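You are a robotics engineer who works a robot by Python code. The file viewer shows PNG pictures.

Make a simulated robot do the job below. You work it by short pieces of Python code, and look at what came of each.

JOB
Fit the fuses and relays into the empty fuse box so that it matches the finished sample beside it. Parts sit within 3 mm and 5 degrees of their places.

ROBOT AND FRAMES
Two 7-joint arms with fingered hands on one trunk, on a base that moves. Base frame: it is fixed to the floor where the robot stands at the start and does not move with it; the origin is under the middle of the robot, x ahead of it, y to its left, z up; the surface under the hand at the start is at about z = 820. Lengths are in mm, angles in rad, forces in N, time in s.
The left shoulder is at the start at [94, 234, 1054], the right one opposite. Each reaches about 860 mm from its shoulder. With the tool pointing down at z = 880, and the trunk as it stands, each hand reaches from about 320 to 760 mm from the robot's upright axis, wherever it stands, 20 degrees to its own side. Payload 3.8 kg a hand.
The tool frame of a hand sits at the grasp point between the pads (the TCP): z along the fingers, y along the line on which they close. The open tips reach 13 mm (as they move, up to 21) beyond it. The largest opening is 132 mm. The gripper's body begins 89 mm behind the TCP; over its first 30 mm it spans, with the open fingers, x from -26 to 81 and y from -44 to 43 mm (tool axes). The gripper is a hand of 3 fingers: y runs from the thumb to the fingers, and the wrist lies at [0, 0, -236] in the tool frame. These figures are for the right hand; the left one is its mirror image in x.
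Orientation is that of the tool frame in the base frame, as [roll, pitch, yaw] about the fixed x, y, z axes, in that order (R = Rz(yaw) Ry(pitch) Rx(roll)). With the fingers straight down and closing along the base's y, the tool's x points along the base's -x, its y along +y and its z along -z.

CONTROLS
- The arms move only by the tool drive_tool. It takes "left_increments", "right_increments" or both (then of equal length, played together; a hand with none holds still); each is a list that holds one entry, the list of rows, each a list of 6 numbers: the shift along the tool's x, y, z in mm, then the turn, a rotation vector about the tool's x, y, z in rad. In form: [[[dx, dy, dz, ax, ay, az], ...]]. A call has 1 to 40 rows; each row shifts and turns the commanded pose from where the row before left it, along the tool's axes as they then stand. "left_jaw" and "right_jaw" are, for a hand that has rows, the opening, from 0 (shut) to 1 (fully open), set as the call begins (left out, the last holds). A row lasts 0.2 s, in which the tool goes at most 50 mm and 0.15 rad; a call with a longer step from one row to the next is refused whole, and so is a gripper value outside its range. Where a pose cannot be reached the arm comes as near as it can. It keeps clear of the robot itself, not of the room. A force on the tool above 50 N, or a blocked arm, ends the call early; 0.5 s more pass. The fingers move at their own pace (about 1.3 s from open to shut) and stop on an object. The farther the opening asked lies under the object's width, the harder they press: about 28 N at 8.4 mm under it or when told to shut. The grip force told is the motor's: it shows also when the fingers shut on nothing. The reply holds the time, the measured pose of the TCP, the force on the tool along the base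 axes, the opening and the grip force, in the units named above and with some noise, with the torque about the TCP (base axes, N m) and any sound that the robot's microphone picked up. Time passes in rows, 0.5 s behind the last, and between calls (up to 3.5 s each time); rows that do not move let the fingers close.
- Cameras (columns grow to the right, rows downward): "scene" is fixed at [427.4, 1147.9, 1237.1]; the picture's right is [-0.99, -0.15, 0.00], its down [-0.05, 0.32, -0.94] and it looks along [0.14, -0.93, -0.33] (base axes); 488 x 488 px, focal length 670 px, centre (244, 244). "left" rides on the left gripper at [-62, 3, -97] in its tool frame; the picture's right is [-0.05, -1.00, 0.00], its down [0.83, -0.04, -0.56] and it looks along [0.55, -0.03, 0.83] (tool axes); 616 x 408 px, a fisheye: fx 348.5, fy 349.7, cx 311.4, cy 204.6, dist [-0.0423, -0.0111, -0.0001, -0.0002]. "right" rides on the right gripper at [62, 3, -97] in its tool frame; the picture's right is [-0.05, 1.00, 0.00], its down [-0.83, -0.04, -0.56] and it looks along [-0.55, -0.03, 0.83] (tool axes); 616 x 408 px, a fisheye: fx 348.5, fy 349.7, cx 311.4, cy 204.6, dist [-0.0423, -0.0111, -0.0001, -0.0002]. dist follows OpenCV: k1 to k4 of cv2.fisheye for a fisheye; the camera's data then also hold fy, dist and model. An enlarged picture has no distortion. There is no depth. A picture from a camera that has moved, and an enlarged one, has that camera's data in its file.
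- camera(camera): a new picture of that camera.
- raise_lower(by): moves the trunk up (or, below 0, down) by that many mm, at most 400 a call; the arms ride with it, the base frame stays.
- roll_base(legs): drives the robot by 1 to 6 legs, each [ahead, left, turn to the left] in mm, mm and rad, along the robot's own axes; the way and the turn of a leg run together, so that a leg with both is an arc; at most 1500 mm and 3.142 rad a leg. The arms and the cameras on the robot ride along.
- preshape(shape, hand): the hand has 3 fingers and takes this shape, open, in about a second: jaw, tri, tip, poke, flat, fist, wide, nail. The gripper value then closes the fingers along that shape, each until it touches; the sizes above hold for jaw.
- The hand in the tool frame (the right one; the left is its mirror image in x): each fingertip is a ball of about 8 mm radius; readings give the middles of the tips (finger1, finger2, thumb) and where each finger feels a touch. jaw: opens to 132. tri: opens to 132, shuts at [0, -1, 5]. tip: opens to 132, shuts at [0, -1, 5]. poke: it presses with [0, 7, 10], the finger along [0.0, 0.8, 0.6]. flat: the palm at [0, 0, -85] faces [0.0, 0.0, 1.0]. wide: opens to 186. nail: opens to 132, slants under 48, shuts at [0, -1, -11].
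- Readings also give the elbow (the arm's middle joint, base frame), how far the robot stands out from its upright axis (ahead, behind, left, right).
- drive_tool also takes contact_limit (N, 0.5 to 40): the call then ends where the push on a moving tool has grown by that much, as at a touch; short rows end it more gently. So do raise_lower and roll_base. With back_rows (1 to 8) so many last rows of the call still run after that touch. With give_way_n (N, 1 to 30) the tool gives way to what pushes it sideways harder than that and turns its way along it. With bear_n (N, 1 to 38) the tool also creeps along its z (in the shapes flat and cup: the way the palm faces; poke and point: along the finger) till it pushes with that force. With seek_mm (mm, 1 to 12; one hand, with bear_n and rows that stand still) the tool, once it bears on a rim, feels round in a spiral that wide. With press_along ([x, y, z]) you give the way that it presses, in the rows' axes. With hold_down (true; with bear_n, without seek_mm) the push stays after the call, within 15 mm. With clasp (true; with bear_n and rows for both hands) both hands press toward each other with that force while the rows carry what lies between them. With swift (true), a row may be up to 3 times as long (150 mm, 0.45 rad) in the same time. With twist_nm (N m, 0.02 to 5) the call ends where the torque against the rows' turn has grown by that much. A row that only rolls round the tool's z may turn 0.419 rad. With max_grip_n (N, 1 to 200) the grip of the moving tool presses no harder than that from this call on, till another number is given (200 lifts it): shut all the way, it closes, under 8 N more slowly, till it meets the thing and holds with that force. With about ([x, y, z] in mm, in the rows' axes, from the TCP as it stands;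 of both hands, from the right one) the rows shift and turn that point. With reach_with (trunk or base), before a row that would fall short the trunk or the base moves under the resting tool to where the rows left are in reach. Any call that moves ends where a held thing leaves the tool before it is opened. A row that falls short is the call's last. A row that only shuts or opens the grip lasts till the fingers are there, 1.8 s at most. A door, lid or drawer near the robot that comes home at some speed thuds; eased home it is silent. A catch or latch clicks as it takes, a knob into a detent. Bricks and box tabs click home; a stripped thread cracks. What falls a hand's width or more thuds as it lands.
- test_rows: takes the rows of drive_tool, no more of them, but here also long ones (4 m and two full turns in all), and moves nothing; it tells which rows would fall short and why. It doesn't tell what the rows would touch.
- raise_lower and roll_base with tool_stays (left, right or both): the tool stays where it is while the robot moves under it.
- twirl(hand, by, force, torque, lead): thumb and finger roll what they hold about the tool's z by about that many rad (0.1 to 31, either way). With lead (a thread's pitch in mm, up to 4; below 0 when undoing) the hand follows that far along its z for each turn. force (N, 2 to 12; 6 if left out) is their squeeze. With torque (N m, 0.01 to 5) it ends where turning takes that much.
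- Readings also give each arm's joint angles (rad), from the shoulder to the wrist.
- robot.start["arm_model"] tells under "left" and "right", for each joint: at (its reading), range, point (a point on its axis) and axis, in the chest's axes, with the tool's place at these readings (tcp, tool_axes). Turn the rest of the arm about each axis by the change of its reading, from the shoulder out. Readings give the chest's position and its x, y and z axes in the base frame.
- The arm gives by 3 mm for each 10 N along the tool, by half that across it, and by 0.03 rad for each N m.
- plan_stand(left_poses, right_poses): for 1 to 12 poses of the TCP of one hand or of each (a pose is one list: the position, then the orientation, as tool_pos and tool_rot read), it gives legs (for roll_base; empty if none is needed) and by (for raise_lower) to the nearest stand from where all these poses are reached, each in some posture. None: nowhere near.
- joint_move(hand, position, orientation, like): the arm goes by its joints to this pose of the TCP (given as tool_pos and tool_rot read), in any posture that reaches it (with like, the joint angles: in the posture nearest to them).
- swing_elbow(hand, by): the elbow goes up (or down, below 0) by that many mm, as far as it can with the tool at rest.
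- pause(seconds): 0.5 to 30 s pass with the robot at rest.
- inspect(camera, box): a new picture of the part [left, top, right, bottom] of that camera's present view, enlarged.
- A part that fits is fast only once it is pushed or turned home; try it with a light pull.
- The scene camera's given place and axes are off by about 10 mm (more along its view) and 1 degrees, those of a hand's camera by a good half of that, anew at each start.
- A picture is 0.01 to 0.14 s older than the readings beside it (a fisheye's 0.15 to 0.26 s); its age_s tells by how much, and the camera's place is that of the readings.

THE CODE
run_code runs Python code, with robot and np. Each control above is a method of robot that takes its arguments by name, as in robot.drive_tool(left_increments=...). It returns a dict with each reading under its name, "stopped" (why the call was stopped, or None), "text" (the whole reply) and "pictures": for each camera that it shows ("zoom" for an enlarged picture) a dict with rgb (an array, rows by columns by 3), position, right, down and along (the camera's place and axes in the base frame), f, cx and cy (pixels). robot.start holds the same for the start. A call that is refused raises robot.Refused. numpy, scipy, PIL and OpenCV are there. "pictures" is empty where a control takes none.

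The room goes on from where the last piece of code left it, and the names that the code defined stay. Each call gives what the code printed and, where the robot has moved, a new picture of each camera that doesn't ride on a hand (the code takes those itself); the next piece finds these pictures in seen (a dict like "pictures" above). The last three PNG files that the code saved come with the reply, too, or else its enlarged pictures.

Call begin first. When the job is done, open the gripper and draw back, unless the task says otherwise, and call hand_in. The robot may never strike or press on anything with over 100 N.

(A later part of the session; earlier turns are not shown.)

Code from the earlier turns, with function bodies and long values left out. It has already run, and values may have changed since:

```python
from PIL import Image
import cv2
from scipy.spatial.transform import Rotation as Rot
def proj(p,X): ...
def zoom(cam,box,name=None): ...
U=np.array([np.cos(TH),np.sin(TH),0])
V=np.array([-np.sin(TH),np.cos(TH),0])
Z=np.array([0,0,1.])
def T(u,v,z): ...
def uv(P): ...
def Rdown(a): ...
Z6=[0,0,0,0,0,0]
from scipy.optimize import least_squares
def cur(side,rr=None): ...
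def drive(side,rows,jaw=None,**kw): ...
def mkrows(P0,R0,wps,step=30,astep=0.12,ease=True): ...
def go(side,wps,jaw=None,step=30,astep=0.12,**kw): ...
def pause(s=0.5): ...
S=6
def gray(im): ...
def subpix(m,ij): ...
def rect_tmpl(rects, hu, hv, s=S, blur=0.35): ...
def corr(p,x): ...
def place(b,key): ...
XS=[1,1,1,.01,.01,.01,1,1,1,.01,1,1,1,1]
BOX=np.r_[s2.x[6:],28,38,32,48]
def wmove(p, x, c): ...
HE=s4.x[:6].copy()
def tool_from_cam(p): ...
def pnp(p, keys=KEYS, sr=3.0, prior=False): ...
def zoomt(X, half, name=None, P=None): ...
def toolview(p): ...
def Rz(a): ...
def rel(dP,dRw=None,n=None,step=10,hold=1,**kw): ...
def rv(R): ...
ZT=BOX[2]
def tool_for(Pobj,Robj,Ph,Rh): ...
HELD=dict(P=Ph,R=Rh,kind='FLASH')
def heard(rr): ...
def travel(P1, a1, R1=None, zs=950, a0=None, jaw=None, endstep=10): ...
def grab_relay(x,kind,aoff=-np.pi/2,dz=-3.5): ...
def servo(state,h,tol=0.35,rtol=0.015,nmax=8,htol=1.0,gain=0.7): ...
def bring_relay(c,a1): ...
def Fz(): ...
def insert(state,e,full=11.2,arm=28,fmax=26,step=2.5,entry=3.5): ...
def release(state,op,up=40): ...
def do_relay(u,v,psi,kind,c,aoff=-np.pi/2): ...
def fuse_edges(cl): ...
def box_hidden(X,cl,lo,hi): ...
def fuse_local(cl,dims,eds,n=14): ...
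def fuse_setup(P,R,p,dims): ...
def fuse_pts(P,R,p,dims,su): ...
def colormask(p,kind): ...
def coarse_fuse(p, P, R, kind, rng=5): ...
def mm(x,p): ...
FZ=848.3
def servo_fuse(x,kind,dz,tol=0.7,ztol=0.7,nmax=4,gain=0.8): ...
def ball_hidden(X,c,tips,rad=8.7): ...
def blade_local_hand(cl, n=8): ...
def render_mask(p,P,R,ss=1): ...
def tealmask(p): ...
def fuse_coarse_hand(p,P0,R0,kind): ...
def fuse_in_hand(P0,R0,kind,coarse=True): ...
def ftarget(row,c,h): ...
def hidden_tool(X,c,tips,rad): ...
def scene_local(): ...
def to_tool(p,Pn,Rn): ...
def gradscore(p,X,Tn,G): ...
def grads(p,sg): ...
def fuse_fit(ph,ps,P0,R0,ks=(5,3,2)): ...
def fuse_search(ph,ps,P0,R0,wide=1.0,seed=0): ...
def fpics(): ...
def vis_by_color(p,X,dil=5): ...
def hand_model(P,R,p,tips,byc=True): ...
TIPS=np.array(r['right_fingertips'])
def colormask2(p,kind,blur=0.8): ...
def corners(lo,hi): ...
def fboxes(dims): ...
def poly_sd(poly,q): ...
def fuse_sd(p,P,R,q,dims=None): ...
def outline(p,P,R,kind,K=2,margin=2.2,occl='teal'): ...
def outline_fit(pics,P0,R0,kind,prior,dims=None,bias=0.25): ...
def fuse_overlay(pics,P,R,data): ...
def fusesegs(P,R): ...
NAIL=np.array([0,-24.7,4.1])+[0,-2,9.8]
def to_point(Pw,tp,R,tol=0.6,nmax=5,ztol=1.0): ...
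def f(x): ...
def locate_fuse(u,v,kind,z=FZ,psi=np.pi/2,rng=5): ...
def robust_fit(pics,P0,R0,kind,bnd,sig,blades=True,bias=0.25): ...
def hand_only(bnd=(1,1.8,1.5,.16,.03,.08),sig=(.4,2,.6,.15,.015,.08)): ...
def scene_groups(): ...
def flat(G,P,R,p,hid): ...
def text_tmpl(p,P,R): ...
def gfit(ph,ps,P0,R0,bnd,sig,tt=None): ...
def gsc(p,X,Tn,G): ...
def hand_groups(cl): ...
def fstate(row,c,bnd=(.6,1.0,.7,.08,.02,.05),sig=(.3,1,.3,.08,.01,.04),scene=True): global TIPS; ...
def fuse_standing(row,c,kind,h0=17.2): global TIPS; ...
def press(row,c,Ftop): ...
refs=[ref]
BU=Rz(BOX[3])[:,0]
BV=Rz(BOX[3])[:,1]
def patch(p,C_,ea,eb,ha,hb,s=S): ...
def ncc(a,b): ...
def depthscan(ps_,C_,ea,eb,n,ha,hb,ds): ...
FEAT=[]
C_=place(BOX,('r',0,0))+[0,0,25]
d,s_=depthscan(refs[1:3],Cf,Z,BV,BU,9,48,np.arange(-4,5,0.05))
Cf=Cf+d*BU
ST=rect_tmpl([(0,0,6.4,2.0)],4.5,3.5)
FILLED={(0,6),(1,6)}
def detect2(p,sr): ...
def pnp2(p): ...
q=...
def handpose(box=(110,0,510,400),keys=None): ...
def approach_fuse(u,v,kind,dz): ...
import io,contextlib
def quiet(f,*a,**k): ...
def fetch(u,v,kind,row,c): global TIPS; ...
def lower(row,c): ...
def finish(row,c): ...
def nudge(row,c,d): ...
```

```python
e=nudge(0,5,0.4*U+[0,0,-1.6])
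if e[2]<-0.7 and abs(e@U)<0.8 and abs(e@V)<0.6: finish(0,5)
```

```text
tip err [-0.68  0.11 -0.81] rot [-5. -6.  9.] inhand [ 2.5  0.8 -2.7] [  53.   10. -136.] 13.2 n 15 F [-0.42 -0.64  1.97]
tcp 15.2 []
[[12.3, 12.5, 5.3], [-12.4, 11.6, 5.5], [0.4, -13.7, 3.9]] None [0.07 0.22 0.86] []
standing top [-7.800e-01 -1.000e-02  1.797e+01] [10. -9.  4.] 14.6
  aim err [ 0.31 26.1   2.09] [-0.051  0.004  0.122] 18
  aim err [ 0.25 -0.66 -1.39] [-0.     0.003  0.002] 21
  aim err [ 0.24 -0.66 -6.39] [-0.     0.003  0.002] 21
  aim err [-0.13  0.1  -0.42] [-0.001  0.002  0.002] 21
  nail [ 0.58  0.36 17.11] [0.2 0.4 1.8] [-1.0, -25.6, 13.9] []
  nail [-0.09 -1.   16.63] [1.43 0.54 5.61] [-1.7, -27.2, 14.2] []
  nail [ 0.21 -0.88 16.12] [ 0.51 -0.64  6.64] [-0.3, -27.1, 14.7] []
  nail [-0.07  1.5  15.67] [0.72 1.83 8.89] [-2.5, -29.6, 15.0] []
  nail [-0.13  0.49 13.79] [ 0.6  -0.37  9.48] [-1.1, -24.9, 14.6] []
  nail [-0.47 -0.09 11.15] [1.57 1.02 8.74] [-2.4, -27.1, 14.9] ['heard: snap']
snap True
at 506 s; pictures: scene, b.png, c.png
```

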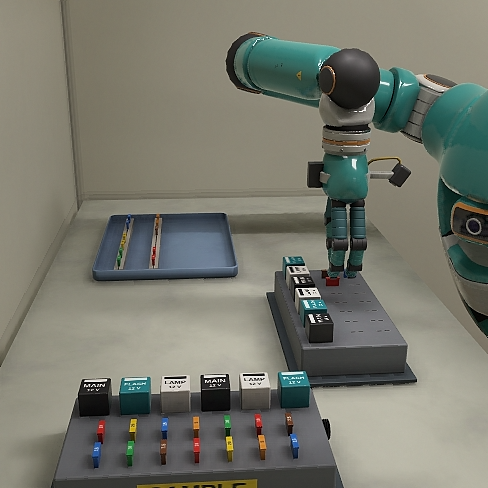

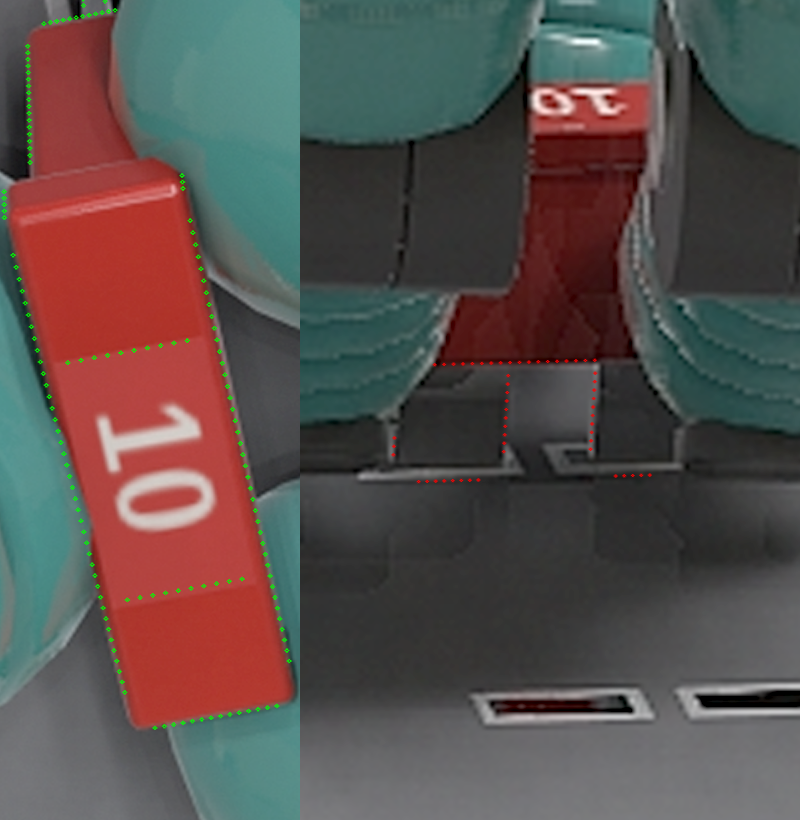

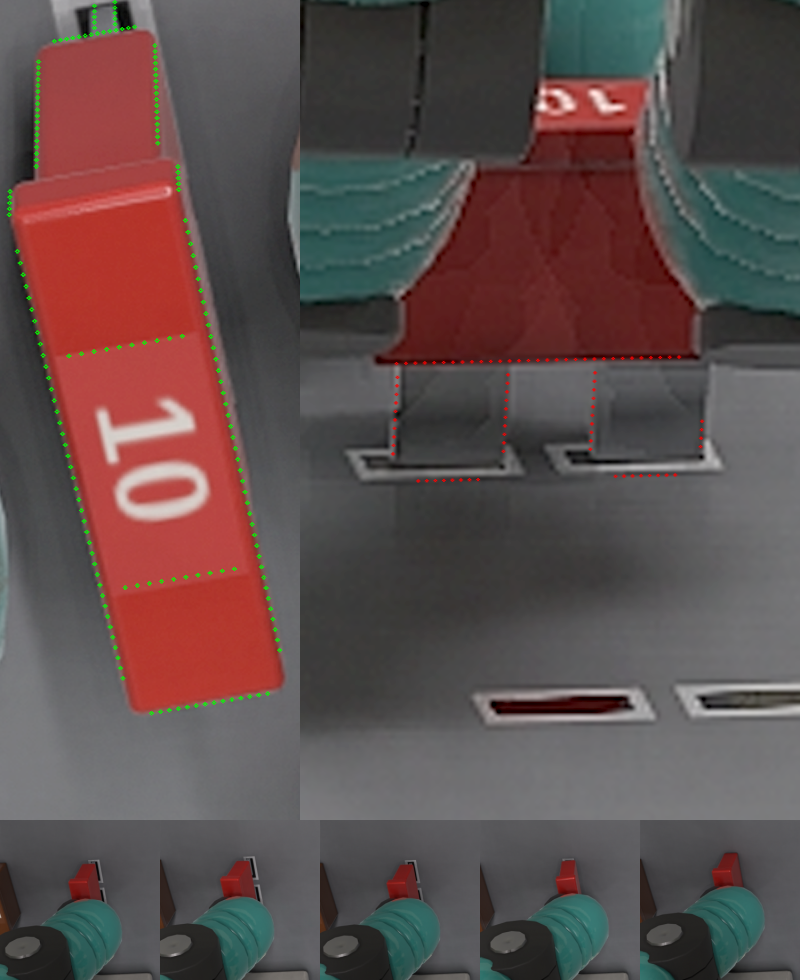

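```python
def press(row,c,Ftop):
    P0=ftarget(row,c,0)[0]; t=uv(Ftop-P0)
    Pn,Rn,q=handpose(); rel([0,0,max(0,Ftop[2]+21-Pn[2])],step=6,hold=0)
    r=drive('right',[Z6]*2,jaw=30/132)
    aim=Ftop-0.3*V
    quiet(to_point,aim+[0,0,7],NAIL,Rdown(0),tol=2,nmax=2,ztol=3)
    e,Pn,Rn=quiet(to_point,aim+[0,0,2],NAIL,Rdown(0),tol=0.7,nmax=7,ztol=1.2)
    assert abs(e@V)<1.2 and abs(e@U)<1.5
    r=rel([0,0,-4],step=1,hold=1,contact_limit=3); ims=[]; snap=False
    for i in range(5):
        Pn,Rn,q=handpose(); n_=uv(Pn+Rn@NAIL-P0); print('  nail',n_.round(2),Fz(),(r.get('right_touch') or [0,0,0])[2],heard(r))
        ims.append(cv2.resize(zoomt(ftarget(row,c,12)[0],52)['rgb'][100:400,150:450],(266,266),interpolation=cv2.INTER_AREA))
        snap=snap or any('snap' in s for s in heard(r))
        if (snap and n_[2]<12.2 and Fz()[2]>5) or Fz()[2]>17 or n_[2]<10 or abs(n_[1])>2.8: break
        lat=-0.7*(n_[0]*U+(n_[1]-0.5)*V); P_,R_=cur('right')
        if i==0: rows=mkrows(P_,R_,[(P_+lat+[0,0,-2],R_),(P_+lat+[0,0,-11.5],R_)],step=1.2)
        else: rows=mkrows(P_,R_,[(P_+0.5*lat+[0,0,-2.2],R_)],step=1.1)
        r=drive('right',rows+[Z6]*2,contact_limit=14)
    r=rel([0,0,22],step=5,hold=1)
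    while len(ims)<3: ims.append(ims[0]*0)
    return snap,np.hstack(ims[-3:])
fetch(739,-215,'5',1,5); e=lower(1,5)
```

```text
fuse [ 739.8 -214.   847.5] 90.4 0.24 err [-0.4  -0.12 -0.34] [0.004 0.003 0.003]
[0.1  0.21 2.64]
3.3 4.9 [[10.2, 2.4, 4.4], [-8.9, 2.5, 2.8], [-0.1, -1.4, 3.0]] []
lifted [ 1.7  0.4 -0.2] [-23. -16.  29.] 7.9
[]
  tip err [-0.8  -1.93 15.19] rot [ 20. -11.  54.] inhand [1.  0.2 0. ] [-35. -29. -21.] 12.2 n 17 F [ 0.01 -0.27 -0.14]
  tip err [-0.8  -1.91 15.21] rot [ 21. -12.  54.] inhand [1.  0.2 0. ] [-36. -30. -22.] 12.2 n 17 F [ 0.01 -0.27 -0.14]
  tip err [-0.34 -0.87  5.22] rot [-8.  3. -1.] inhand [0.8 0.2 0.3] [-33. -28. -22.] 11.3 n 15 F [0.37 0.26 0.21]
  tip err [-0.37 -0.91  5.2 ] rot [-11.   6.  -3.] inhand [0.8 0.2 0.3] [-30. -25. -21.] 11.3 n 15 F [0.37 0.26 0.21]
  tip err [-0.15  0.31  2.  ] rot [-3.  1.  2.] inhand [0.8 0.2 0.3] [-37. -29. -25.] 12.2 n 15 F [-0.24  0.21 -0.4 ]
  tip err [-0.2   0.82 -0.25] rot [-101.   41.   39.] inhand [ 1.   0.6 -1.4] [ 62.  10. -61.] 11.1 n 14 F [-0.1  0.8  2.4]
tcp 17.0 [] [[10.5, 2.9, 1.6], [-9.3, 3.2, 3.5], [-0.1, -1.8, 3.2]]
at 527 s; pictures: scene, a.png, b.png
```

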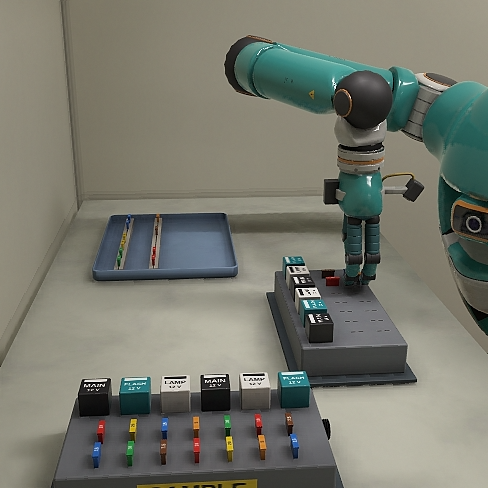

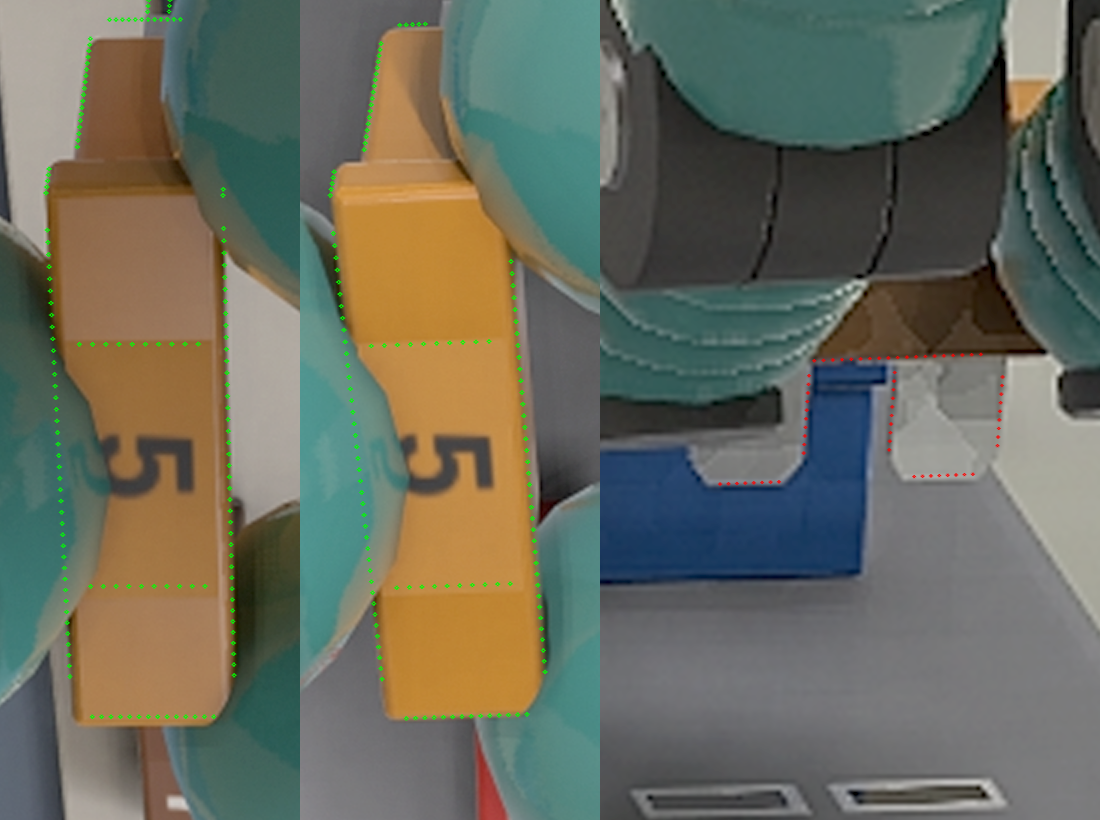

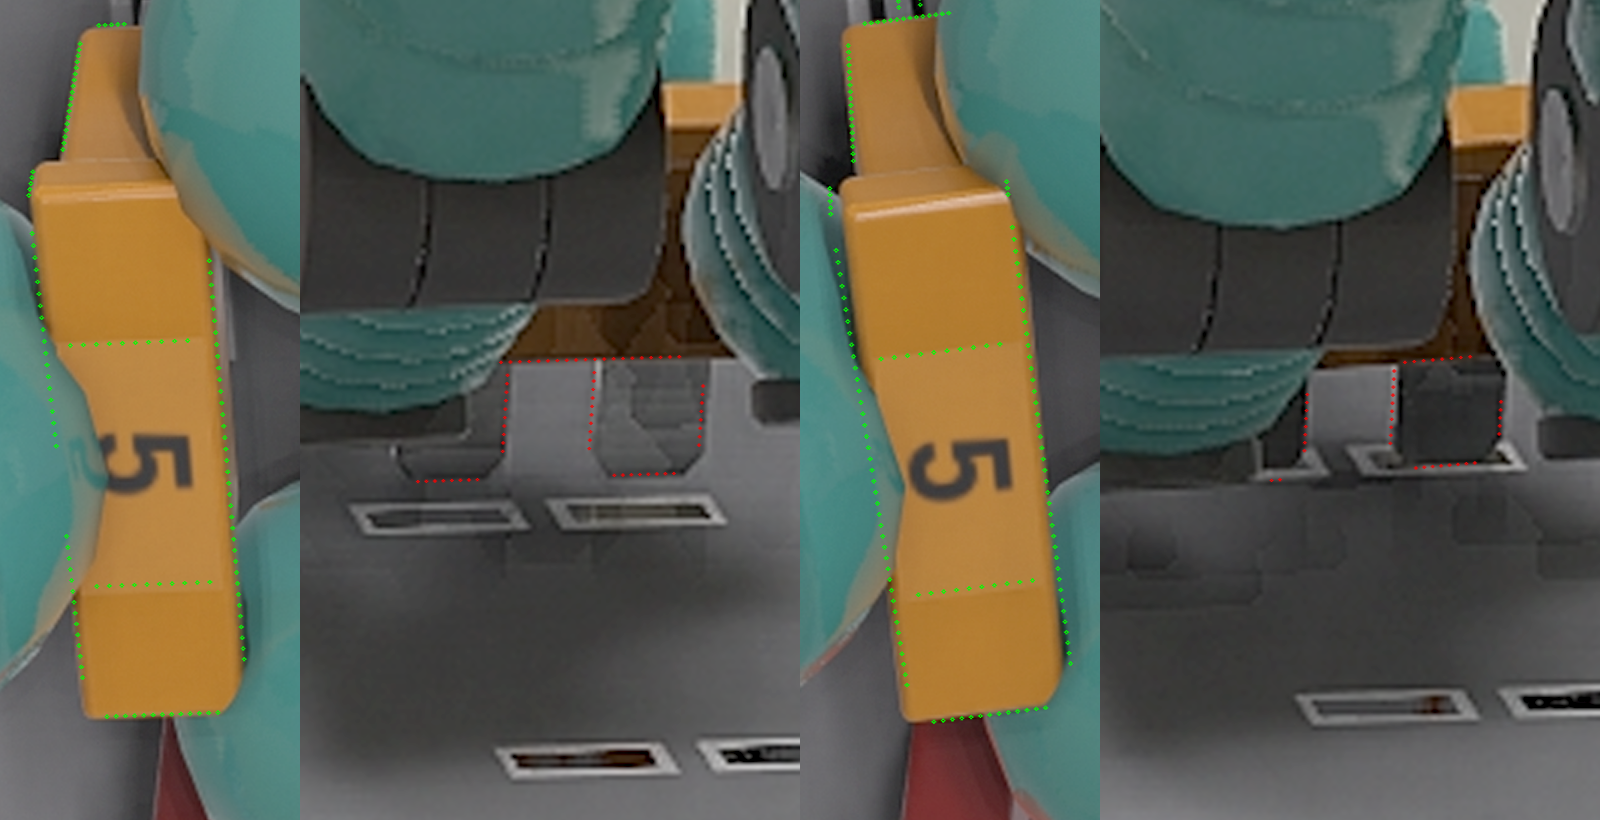

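```python
def lower(row,c,first=True,tries=3):
    st_=lambda:fstate(row,c,(.9,1.0,.9,.1,.04,.06),(.5,1,.5,.1,.02,.05))
    if first: quiet(servo,st_,5,tol=1.0,nmax=3,rtol=0.05,htol=1.5)
    for k in range(tries):
        ok,e=quiet(servo,st_,1.2,tol=0.45,nmax=9,rtol=0.06,htol=0.8); im=HELD['im']
        assert abs(e@V)<0.9 and abs(e@U)<1.1
        r=rel(-e*[0.4,0.4,0]+[0,0,-(e[2]+2.4)],step=0.8,hold=0,contact_limit=2.0)
        e,er,tip,Pn=fstate(row,c,(1,1.0,2,.14,.06,.07),(.5,1,1,.1,.03,.05)); print('tcp',round(Pn[2]-ZT,1),heard(r))
        Image.fromarray(np.hstack([im,HELD['im']])).save('b.png')
        if e[2]<-0.6 and abs(e@V)<0.6: break
        if k<tries-1: rel([0,0,2.5],step=1.5,hold=2)
    return e
rel([0,0,2.5],step=1.5,hold=2); e=lower(1,5,False)
```

```text
tip err [-0.33 -0.06 -0.27] rot [-72.  20.   2.] inhand [ 1.   0.2 -0.6] [ 32. -10. -24.] 12.0 n 14 F [-0.49 -0.22 -0.43]
  tip err [-0.15 -0.08  1.76] rot [23.  9. 33.] inhand [ 0.7  0.2 -0.3] [ 12.   1. -56.] 11.9 n 15 F [-0.17  0.18 -0.23]
STOP: stopped in row 6 (right hand): the force on the tool changed by as much as was asked; the commanded pose now lies on the row's line, as far along as the tool got
  tip err [-0.9   0.1  -0.34] rot [-31.  17.   8.] inhand [ 1.1  0.4 -1.8] [ 64.   7. -30.] 12.5 n 15 F [ 0.1 -0.3  0.7]
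tcp 16.6 []
  tip err [ 1.02 -0.62  1.12] rot [-18.  32.  -9.] inhand [ 1.   0.7 -1.4] [ 52.  22. -14.] 12.8 n 15 F [ 0.08 -0.4   0.04]
  tip err [-0.04 -0.23  1.29] rot [-5. 32. -8.] inhand [ 1.   0.7 -1.6] [ 38.  23. -14.] 12.9 n 15 F [-0.08  0.46  0.01]
  tip err [-0.24  0.2  -0.07] rot [ 8. 26.  6.] inhand [ 0.9  0.8 -1.8] [ 25.  17. -28.] 12.4 n 15 F [1.2 0.3 1.1]
tcp 16.8 []
  tip err [-0.59  0.23  1.29] rot [-16.  -1. -14.] inhand [ 1.   0.8 -1.7] [ 94.  -2. -14.] 12.4 n 17 F [-0.11  0.38 -0.03]
  tip err [-0.2   0.31  1.37] rot [31. 20. -6.] inhand [ 1.   0.8 -1.8] [ 47.  21. -22.] 12.9 n 16 F [ 0.05  0.38 -0.15]
STOP: stopped in row 5 (right hand): the force on the tool changed by as much as was asked; the commanded pose now lies on the row's line, as far along as the tool got
  tip err [-0.42  0.15 -0.69] rot [47. 20.  9.] inhand [ 1.   0.9 -2. ] [ 31.  21. -36.] 13.1 n 15 F [-0.2 -0.4 -0.3]
tcp 15.9 []
at 540 s; pictures: scene, b.png
```

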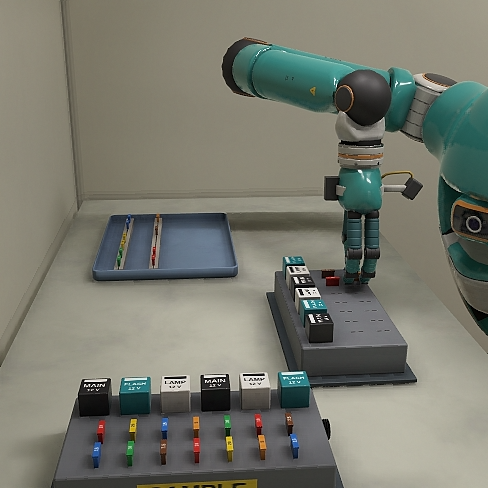

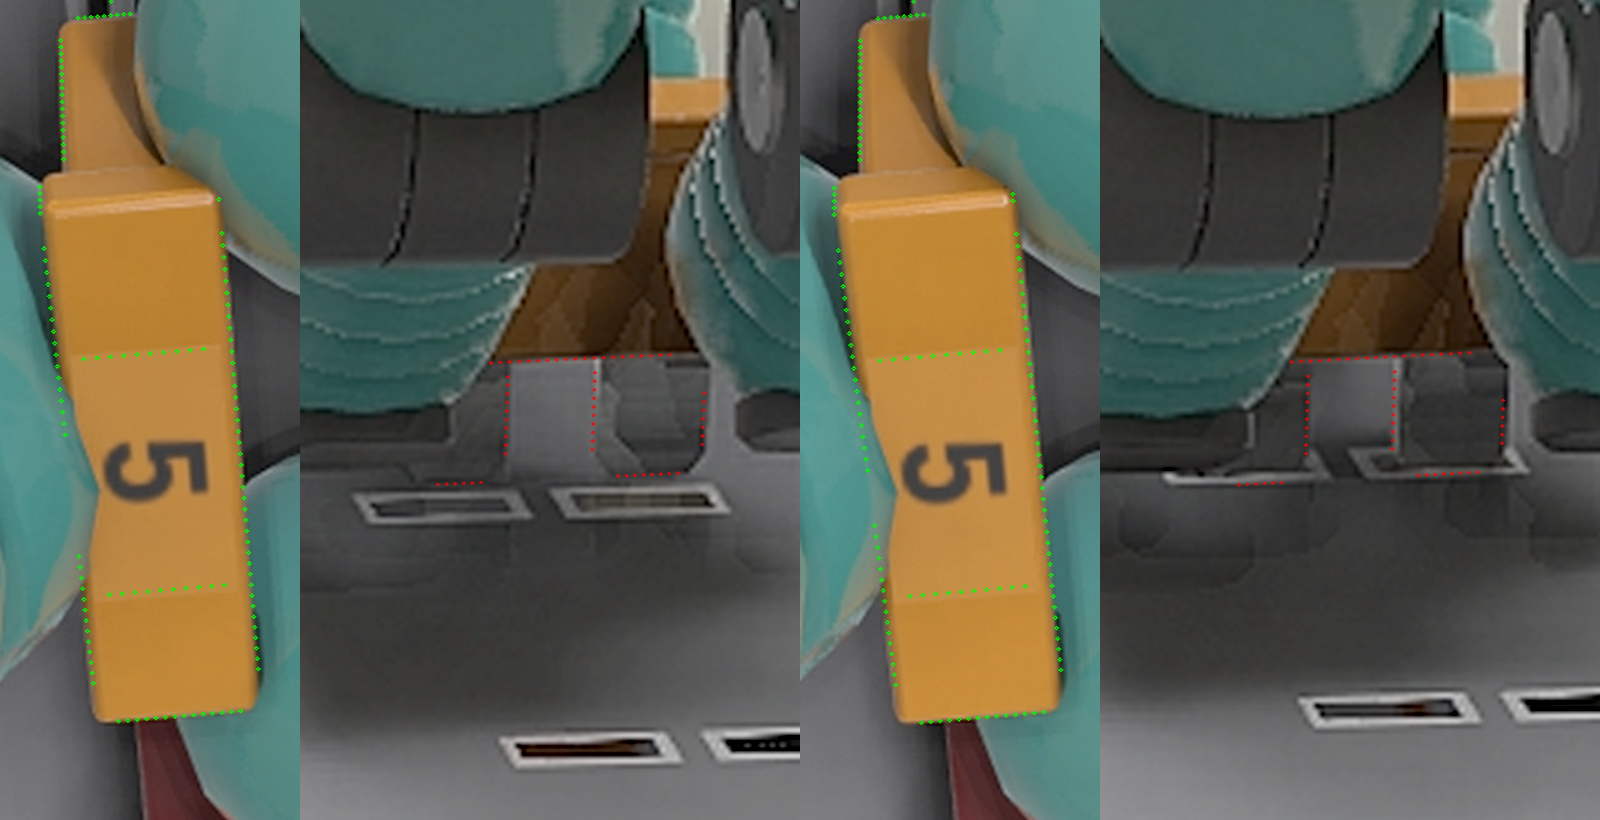

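```python
e=nudge(1,5,0.5*U+[0,0,-1.5])
if e[2]<-0.65 and abs(e@U)<0.85 and abs(e@V)<0.6: finish(1,5)
```

```text
tip err [-0.47  0.06 -0.97] rot [-17.  56.   5.] inhand [ 1.   1.2 -2.7] [ 96.  57. -31.] 13.0 n 15 F [ 0.09 -0.09  2.83]
tcp 14.9 []
[[12.4, 11.4, 5.1], [-12.4, 11.9, 5.3], [-0.3, -10.2, 2.9]] None [0.12 0.22 1.52] []
standing top [ 0.4  -0.96 17.82] [60. 33.  4.] 14.3
  aim err [2.45 0.96 0.64] [0.002 0.    0.   ] 21
  aim err [-1.14 -0.63 -0.64] [-0.    -0.     0.002] 23
aim err [-1.14 -0.62 -5.63] [-0.    -0.     0.002] 23
  aim err [-0.28  0.39 -0.59] [0.    0.001 0.   ] 20
STOP: stopped in row 5 (right hand): the force on the tool changed by as much as was asked; the commanded pose now lies on the row's line, as far along as the tool got
  nail [-0.32 -1.61 16.91] [ 0.4 -0.3 -0.8] 0 []
STOP: stopped in row 13 (right hand): the force on the tool changed by as much as was asked; the commanded pose now lies on the row's line, as far along as the tool got
  nail [-0.36  0.4  12.01] [ 0.31  0.18 13.45] [-1.8, -28.6, 14.6] ['heard: snap']
snap True
at 555 s; pictures: scene, b.png, c.png
```

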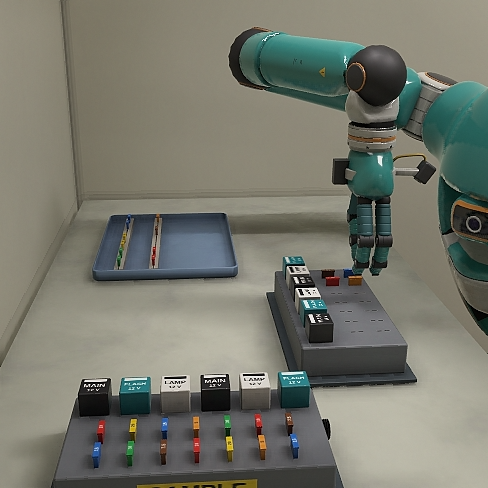

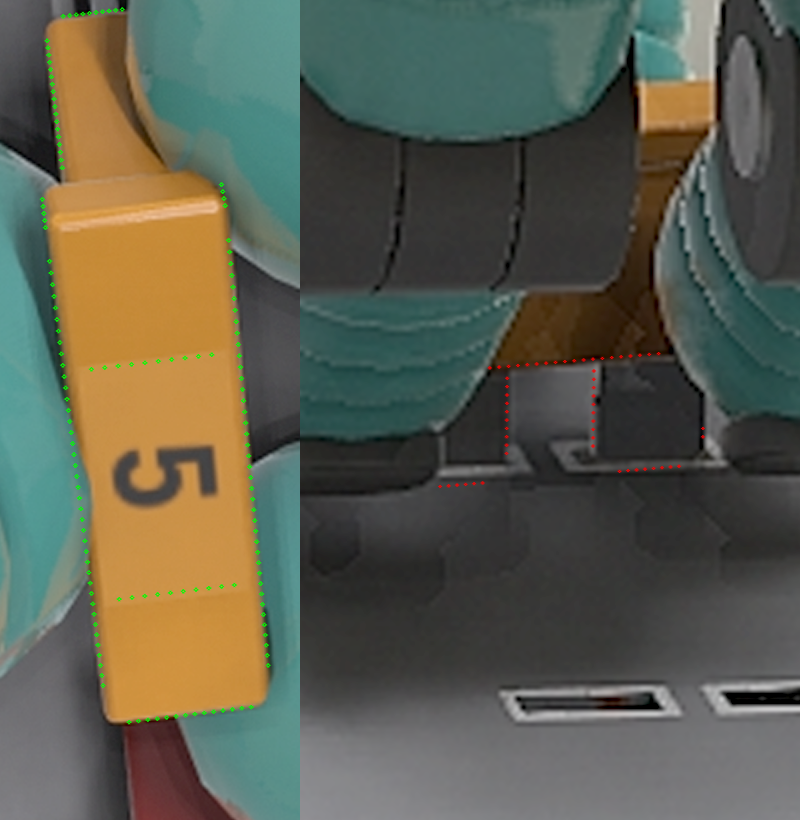

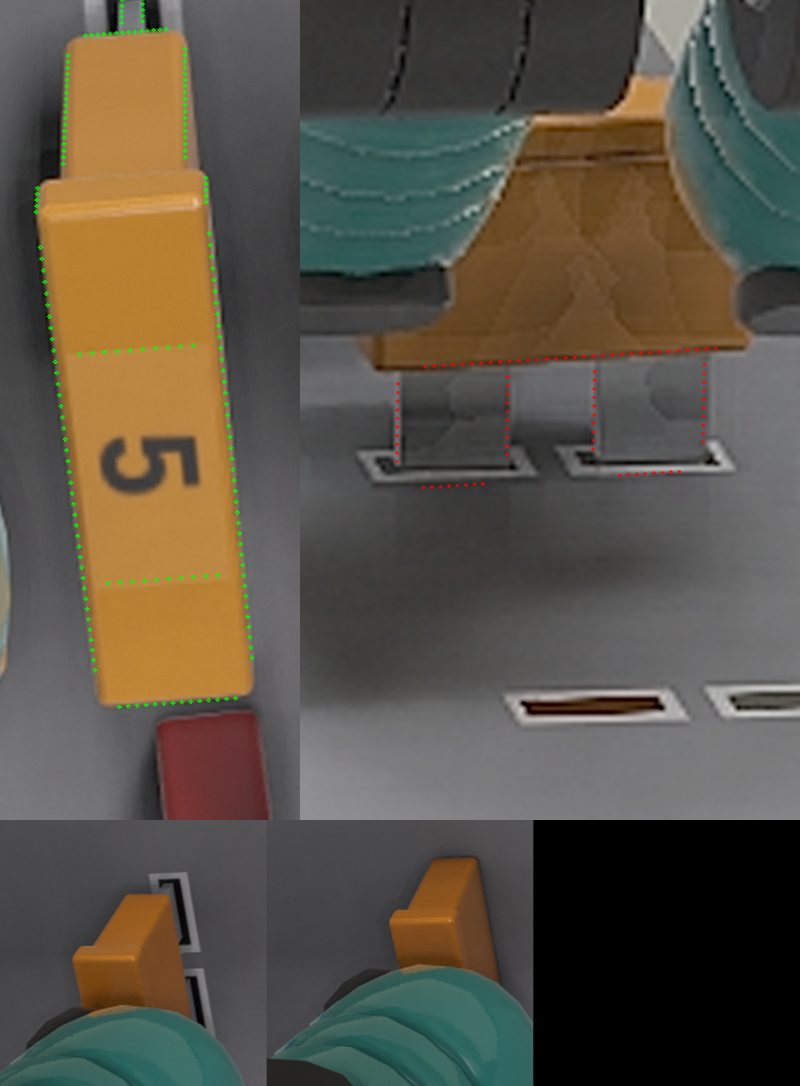

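```python
def lower(row,c,first=True,tries=3):
    st_=lambda:fstate(row,c,(.9,1.0,.9,.1,.04,.06),(.5,1,.5,.1,.02,.05))
    st2=lambda:fstate(row,c,(1,1.0,2,.14,.06,.07),(.5,1,1,.1,.03,.05))
    if first: quiet(servo,st_,5,tol=1.0,nmax=3,rtol=0.05,htol=1.5)
    for k in range(tries):
        ok,e=quiet(servo,st_,1.6,tol=0.45,nmax=9,rtol=0.06,htol=0.9); im=HELD['im']
        assert abs(e@V)<0.9 and abs(e@U)<1.1
        r=rel(-e*[0.4,0.4,0]+[0,0,-(e[2]+2.2)],step=0.8,hold=0,contact_limit=2.0)
        e,er,tip,Pn=st2()
        for j in range(3):
            if abs(e@V)>0.65 or abs(e@U)>1.3 or Pn[2]-ZT<14.8: break
            if e[2]<-0.75 and abs(e@U)<0.8 and Fz()[2]>1.2: break
            r=rel(-0.8*(e@U)*U-0.5*(e@V)*V+[0,0,-1.0 if Fz()[2]<2 else -0.3],step=0.7,hold=2); e,er,tip,Pn=st2()
        print('tcp',round(Pn[2]-ZT,1),heard(r))
        Image.fromarray(np.hstack([im,HELD['im']])).save('b.png')
        if e[2]<-0.65 and abs(e@V)<0.55 and abs(e@U)<0.9: return True
        if k<tries-1: rel([0,0,3],step=1.5,hold=2)
    return False
def do_fuse(u,v,kind,row,c):
    fetch(u,v,kind,row,c)
    if lower(row,c): finish(row,c)
    else: print('NOT IN')
do_fuse(795,-62,'30',0,4)
```

```text
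fuse [793.6 -63.  848.9] 90.6 0.27 err [ 0.1  -0.42 -0.19] [0.004 0.003 0.007]
[ 0.4  -0.29  2.5 ]
1.3 3.3 [[9.6, 2.5, 4.4], [-9.2, 3.0, 4.1], [-0.4, -3.1, 4.3]] []
lifted [ 1.  -1.   1.6] [-42.  18. -46.] 8.9
[]
  tip err [-2.06  2.83 15.18] rot [18. -2.  4.] inhand [ 1.5 -0.7  0.4] [-57.  11. -48.] 11.6 n 18 F [ 0.23  0.04 -0.14]
tip err [-2.11  2.55 15.18] rot [3. 1. 2.] inhand [ 1.5 -0.7  0.4] [-41.  14. -46.] 11.7 n 18 F [ 0.23  0.04 -0.14]
  tip err [-0.42  0.2   3.98] rot [1. 5. 8.] inhand [ 1.4 -0.7  0.5] [-40.  20. -53.] 11.0 n 16 F [-0.41 -0.28 -0.04]
  tip err [ 0.67 -0.06  1.82] rot [-3. 11.  7.] inhand [ 1.3 -0.7  0.6] [-35.  24. -53.] 11.5 n 16 F [ 0.55 -0.29 -0.09]
  tip err [ 0.36 -0.1   0.9 ] rot [-7. 18. -1.] inhand [ 1.3 -0.7  0.5] [-32.  32. -45.] 11.1 n 16 F [ 0.3  -0.1   0.02]
STOP: stopped in row 4 (right hand): the force on the tool changed by as much as was asked; the commanded pose now lies on the row's line, as far along as the tool got
  tip err [-0.4  -0.01 -0.72] rot [ 34. -16.   2.] inhand [ 1.5 -0.6 -0.5] [-73.  -2. -46.] 10.5 n 16 F [-1.   0.6  0.6]
  tip err [-0.32  0.13 -0.64] rot [ 31. -10.   8.] inhand [ 1.9 -0.6 -0.5] [-70.   4. -53.] 10.5 n 16 F [-0.46  0.02  0.81]
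  tip err [-0.31  0.   -0.74] rot [ 6. 14.  5.] inhand [ 2.  -0.4 -1.3] [-44.  28. -49.] 10.3 n 16 F [-0.68  0.31  1.74]
  tip err [-0.35 -0.06 -0.81] rot [23.  8.  5.] inhand [ 1.9 -0.2 -2.1] [-60.  22. -50.] 10.2 n 16 F [0.07 0.85 1.74]
tcp 15.9 []
[[12.1, 11.8, 4.2], [-12.5, 12.0, 4.7], [-0.1, -13.7, 3.9]] None [-0.04  0.23  0.77] []
standing top [-0.13 -0.83 17.9 ] [56. 14.  4.] 13.4
aim err [-0.26 24.69 -1.06] [0.033 0.024 0.041] 18
  aim err [-1.33  0.41 -1.14] [0.001 0.004 0.006] 20
aim err [-1.33  0.41 -6.14] [0.001 0.004 0.006] 20
  aim err [ 0.07 -0.37 -0.54] [0.    0.003 0.005] 19
  nail [-0.87 -0.74 17.5 ] [-0.3  0.4  1.7] [-0.7, -26.2, 14.6] []
  nail [-0.74 -0.24 10.67] [-1.02e+00  1.00e-02  1.30e+01] [-0.1, -25.9, 14.2] ['heard: snap']
snap True
at 590 s; pictures: scene, a.png, b.png, c.png
```

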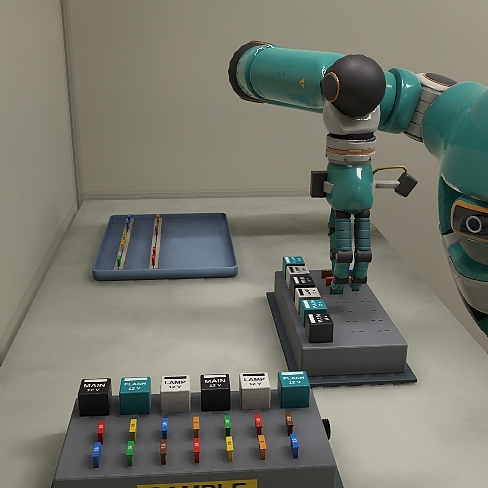

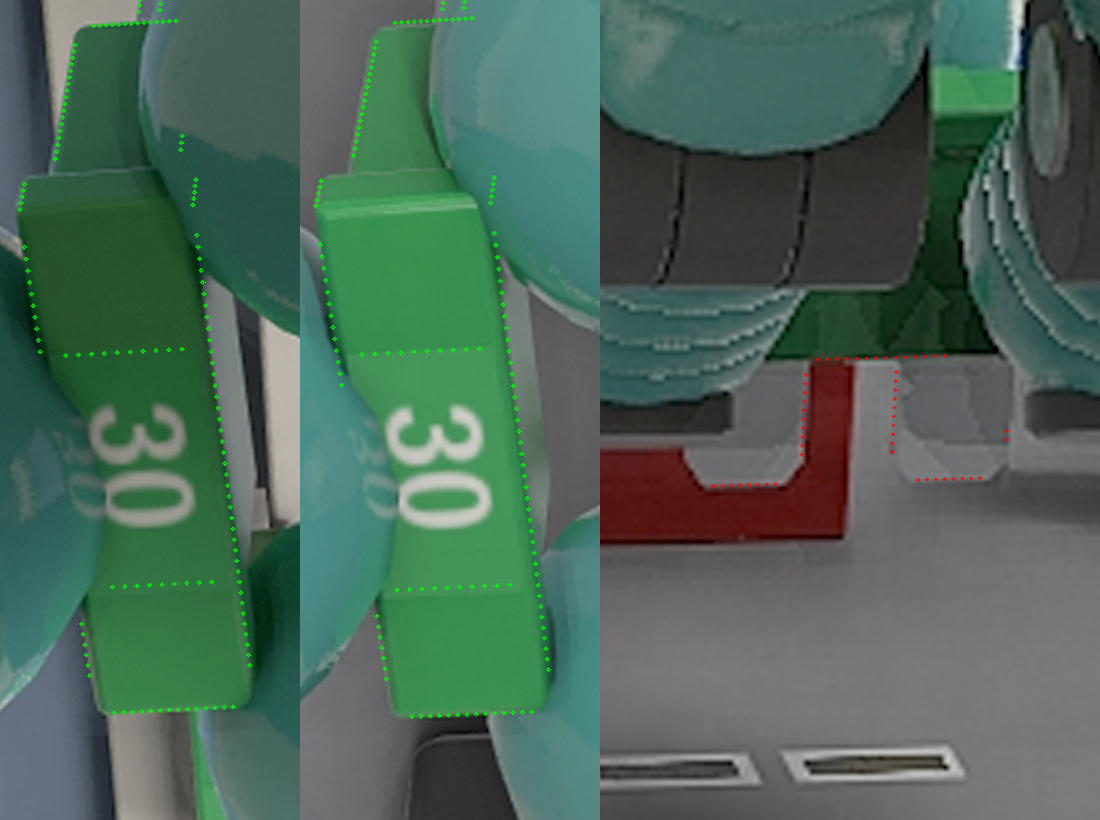

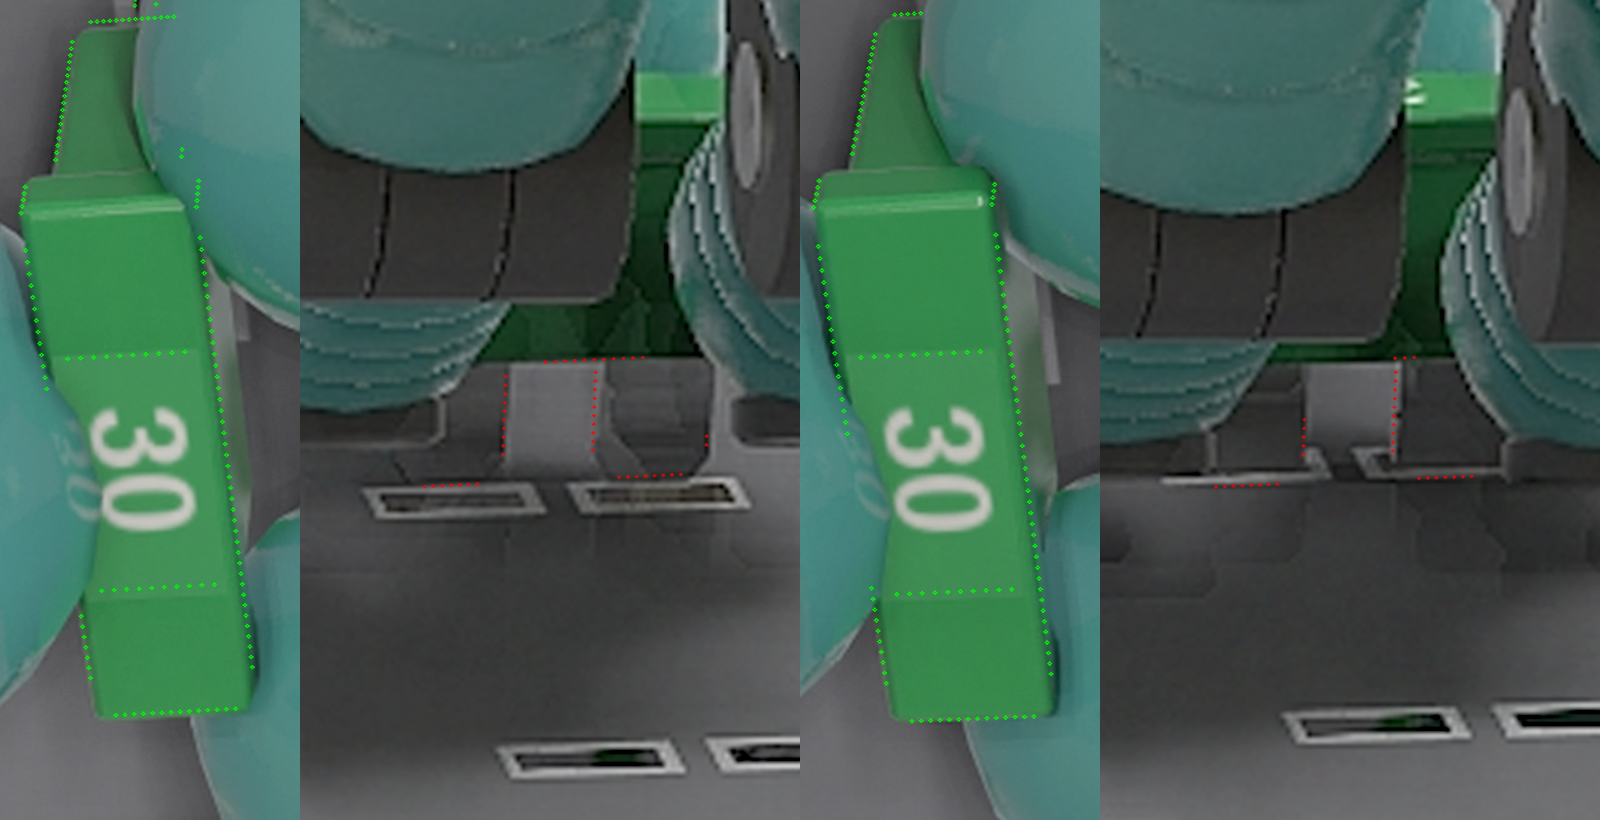

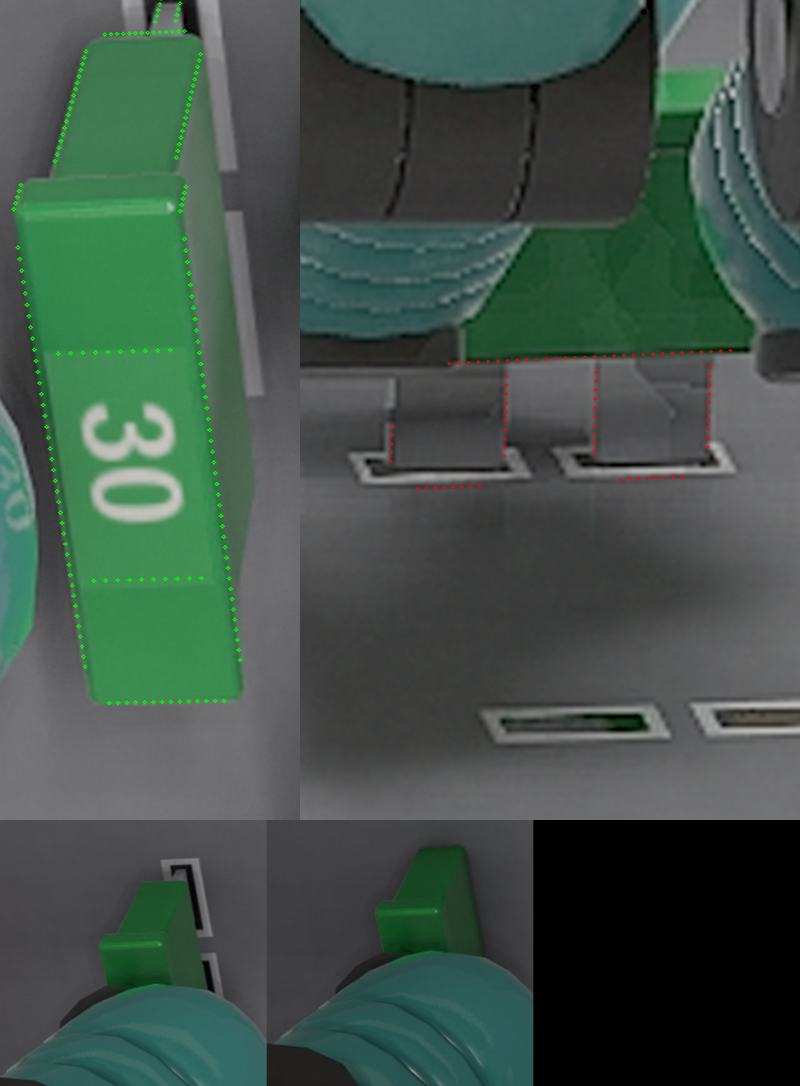

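```python
def servo_fuse(x,kind,dz,tol=0.7,ztol=0.7,nmax=4,gain=0.8):
    for i in range(nmax+1):
        x,p,im,q=locate_fuse(x[0],x[1],kind); P,R=tool_from_cam(p)
        Rg=Rdown(x[3]); Pg=T(x[0],x[1],x[2]+dz)+Rg@np.array([0.35,0.1,0])
        e=Pg-P; er=rv(Rg@R.T); print(' fuse',x[:3].round(1),np.degrees(x[3]).round(1),round(q,2),'err',uv(e).round(2),er.round(3))
        assert q<0.9 and abs(x[2]-FZ)<3.5
        if (abs(e@U)<tol and abs(e@V)<tol and abs(e[2])<ztol and np.linalg.norm(er)<0.02) or i==nmax: break
        if np.linalg.norm(e)<3: e=e*gain
        rel(e,er if np.linalg.norm(er)>0.012 else None,step=5,hold=3)
    return x,p,im,e
def finish(row,c):
    r=drive('right',[Z6]*2,jaw=10/132); print(r['right_fingertips'],r.get('right_touch'),Fz(),heard(r))
    Pn,Rn,q=handpose(); off=(ftarget(row,c,17)[0]-(Pn+Rn@[0,-0.3,-2]))@V
    r=rel(np.clip(off,-1,1)*V+[0,0,3],step=1.6,hold=0); r=rel([0,0,7],step=3.5,hold=2)
    Ftop,im=fuse_standing(row,c,HELD['kind'],17.6); Image.fromarray(im).save('c.png')
    t=uv(Ftop-ftarget(row,c,0)[0]); assert 15.5<t[2]<18.5 and abs(t[1])<2.2 and abs(t[0])<1.7
    FILLED.add((row,c))
    snap,im2=press(row,c,Ftop); print('snap',snap)
    im2=cv2.resize(im2,(im.shape[1],int(im2.shape[0]*im.shape[1]/im2.shape[1])),interpolation=cv2.INTER_AREA)
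    Image.fromarray(np.vstack([im,im2])).save('c.png'); assert snap
do_fuse(795,-138.5,'20',1,4)
```

```text
fuse [ 795.4 -137.   848.4] 90.5 0.3 err [ 0.2  -0.09  0.57] [ 0.003 -0.003  0.005]
[-0.26 -0.31  1.73]
0.6 5.3 [[8.0, 2.4, 4.9], [-9.6, 2.9, 3.1], [-0.1, -2.0, 3.4]] []
lifted [-0.2  0.6 -0.6] [131.   1.   3.] 9.5
[]
  tip err [ 0.54  0.03 15.75] rot [ 39.  18. -90.] inhand [-0.6  0.3 -1.1] [90.  8. 93.] 11.8 n 20 F [-0.34  0.    0.  ]
  tip err [0.69 1.   4.15] rot [ 20. -14. -21.] inhand [-0.7  0.4 -1.1] [ 78.  -2. 111.] 11.2 n 16 F [ 0.48  0.21 -0.22]
  tip err [-0.31  0.8   4.36] rot [  2.  -7. -21.] inhand [-0.6  0.4 -1.2] [ 94.   9. 112.] 10.9 n 16 F [-0.33  0.04  0.06]
  tip err [-0.54 -1.27  2.22] rot [ 10.  -9. -23.] inhand [-0.6  0.4 -1.2] [ 86.   7. 114.] 11.2 n 16 F [ 0.05 -0.34  0.54]
  tip err [-0.4  -0.03  2.31] rot [ 13.  -9. -24.] inhand [-0.6  0.4 -1.2] [ 84.   5. 115.] 11.2 n 16 F [-0.38 -0.19 -0.15]
  tip err [ 0.86  0.14 -0.25] rot [-10. -25.   2.] inhand [-0.7  1.1 -2. ] [108.  -7.  89.] 10.9 n 16 F [-0.4  0.1  1.6]
  tip err [ 0.69 -0.02 -0.83] rot [-14. -53.  -3.] inhand [-0.7  1.1 -2.7] [113. -35.  92.] 10.6 n 16 F [ 0.13 -0.24  2.83]
tcp 15.0 []
[[11.7, 11.6, 4.8], [-12.0, 11.9, 4.8], [-0.3, -13.2, 3.5]] [None, None, [2.3, -22.3, 4.0]] [0.04 0.35 1.42] []
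standing top [-0.46  0.96 18.02] [-42. -65.  -6.] 14.4
aim err [-1.6  25.58  0.98] [-0.097 -0.007 -0.095] 16
  aim err [-0.68 -0.94 -0.11] [-0.005 -0.003 -0.001] 18
  aim err [-1.02 -0.04 -1.22] [-0.007 -0.003 -0.002] 18
  aim err [ 0.24  0.54 -0.48] [-0.007 -0.002 -0.003] 18
  nail [-1.45  1.23 17.53] [0.9 0.  2.3] [-4.8, -26.6, 13.9] []
  nail [-0.89 -0.39 11.14] [-0.85 -0.73 13.42] [0.2, -27.2, 13.5] ['heard: snap']
snap True
at 628 s; pictures: scene, a.png, b.png, c.png
```

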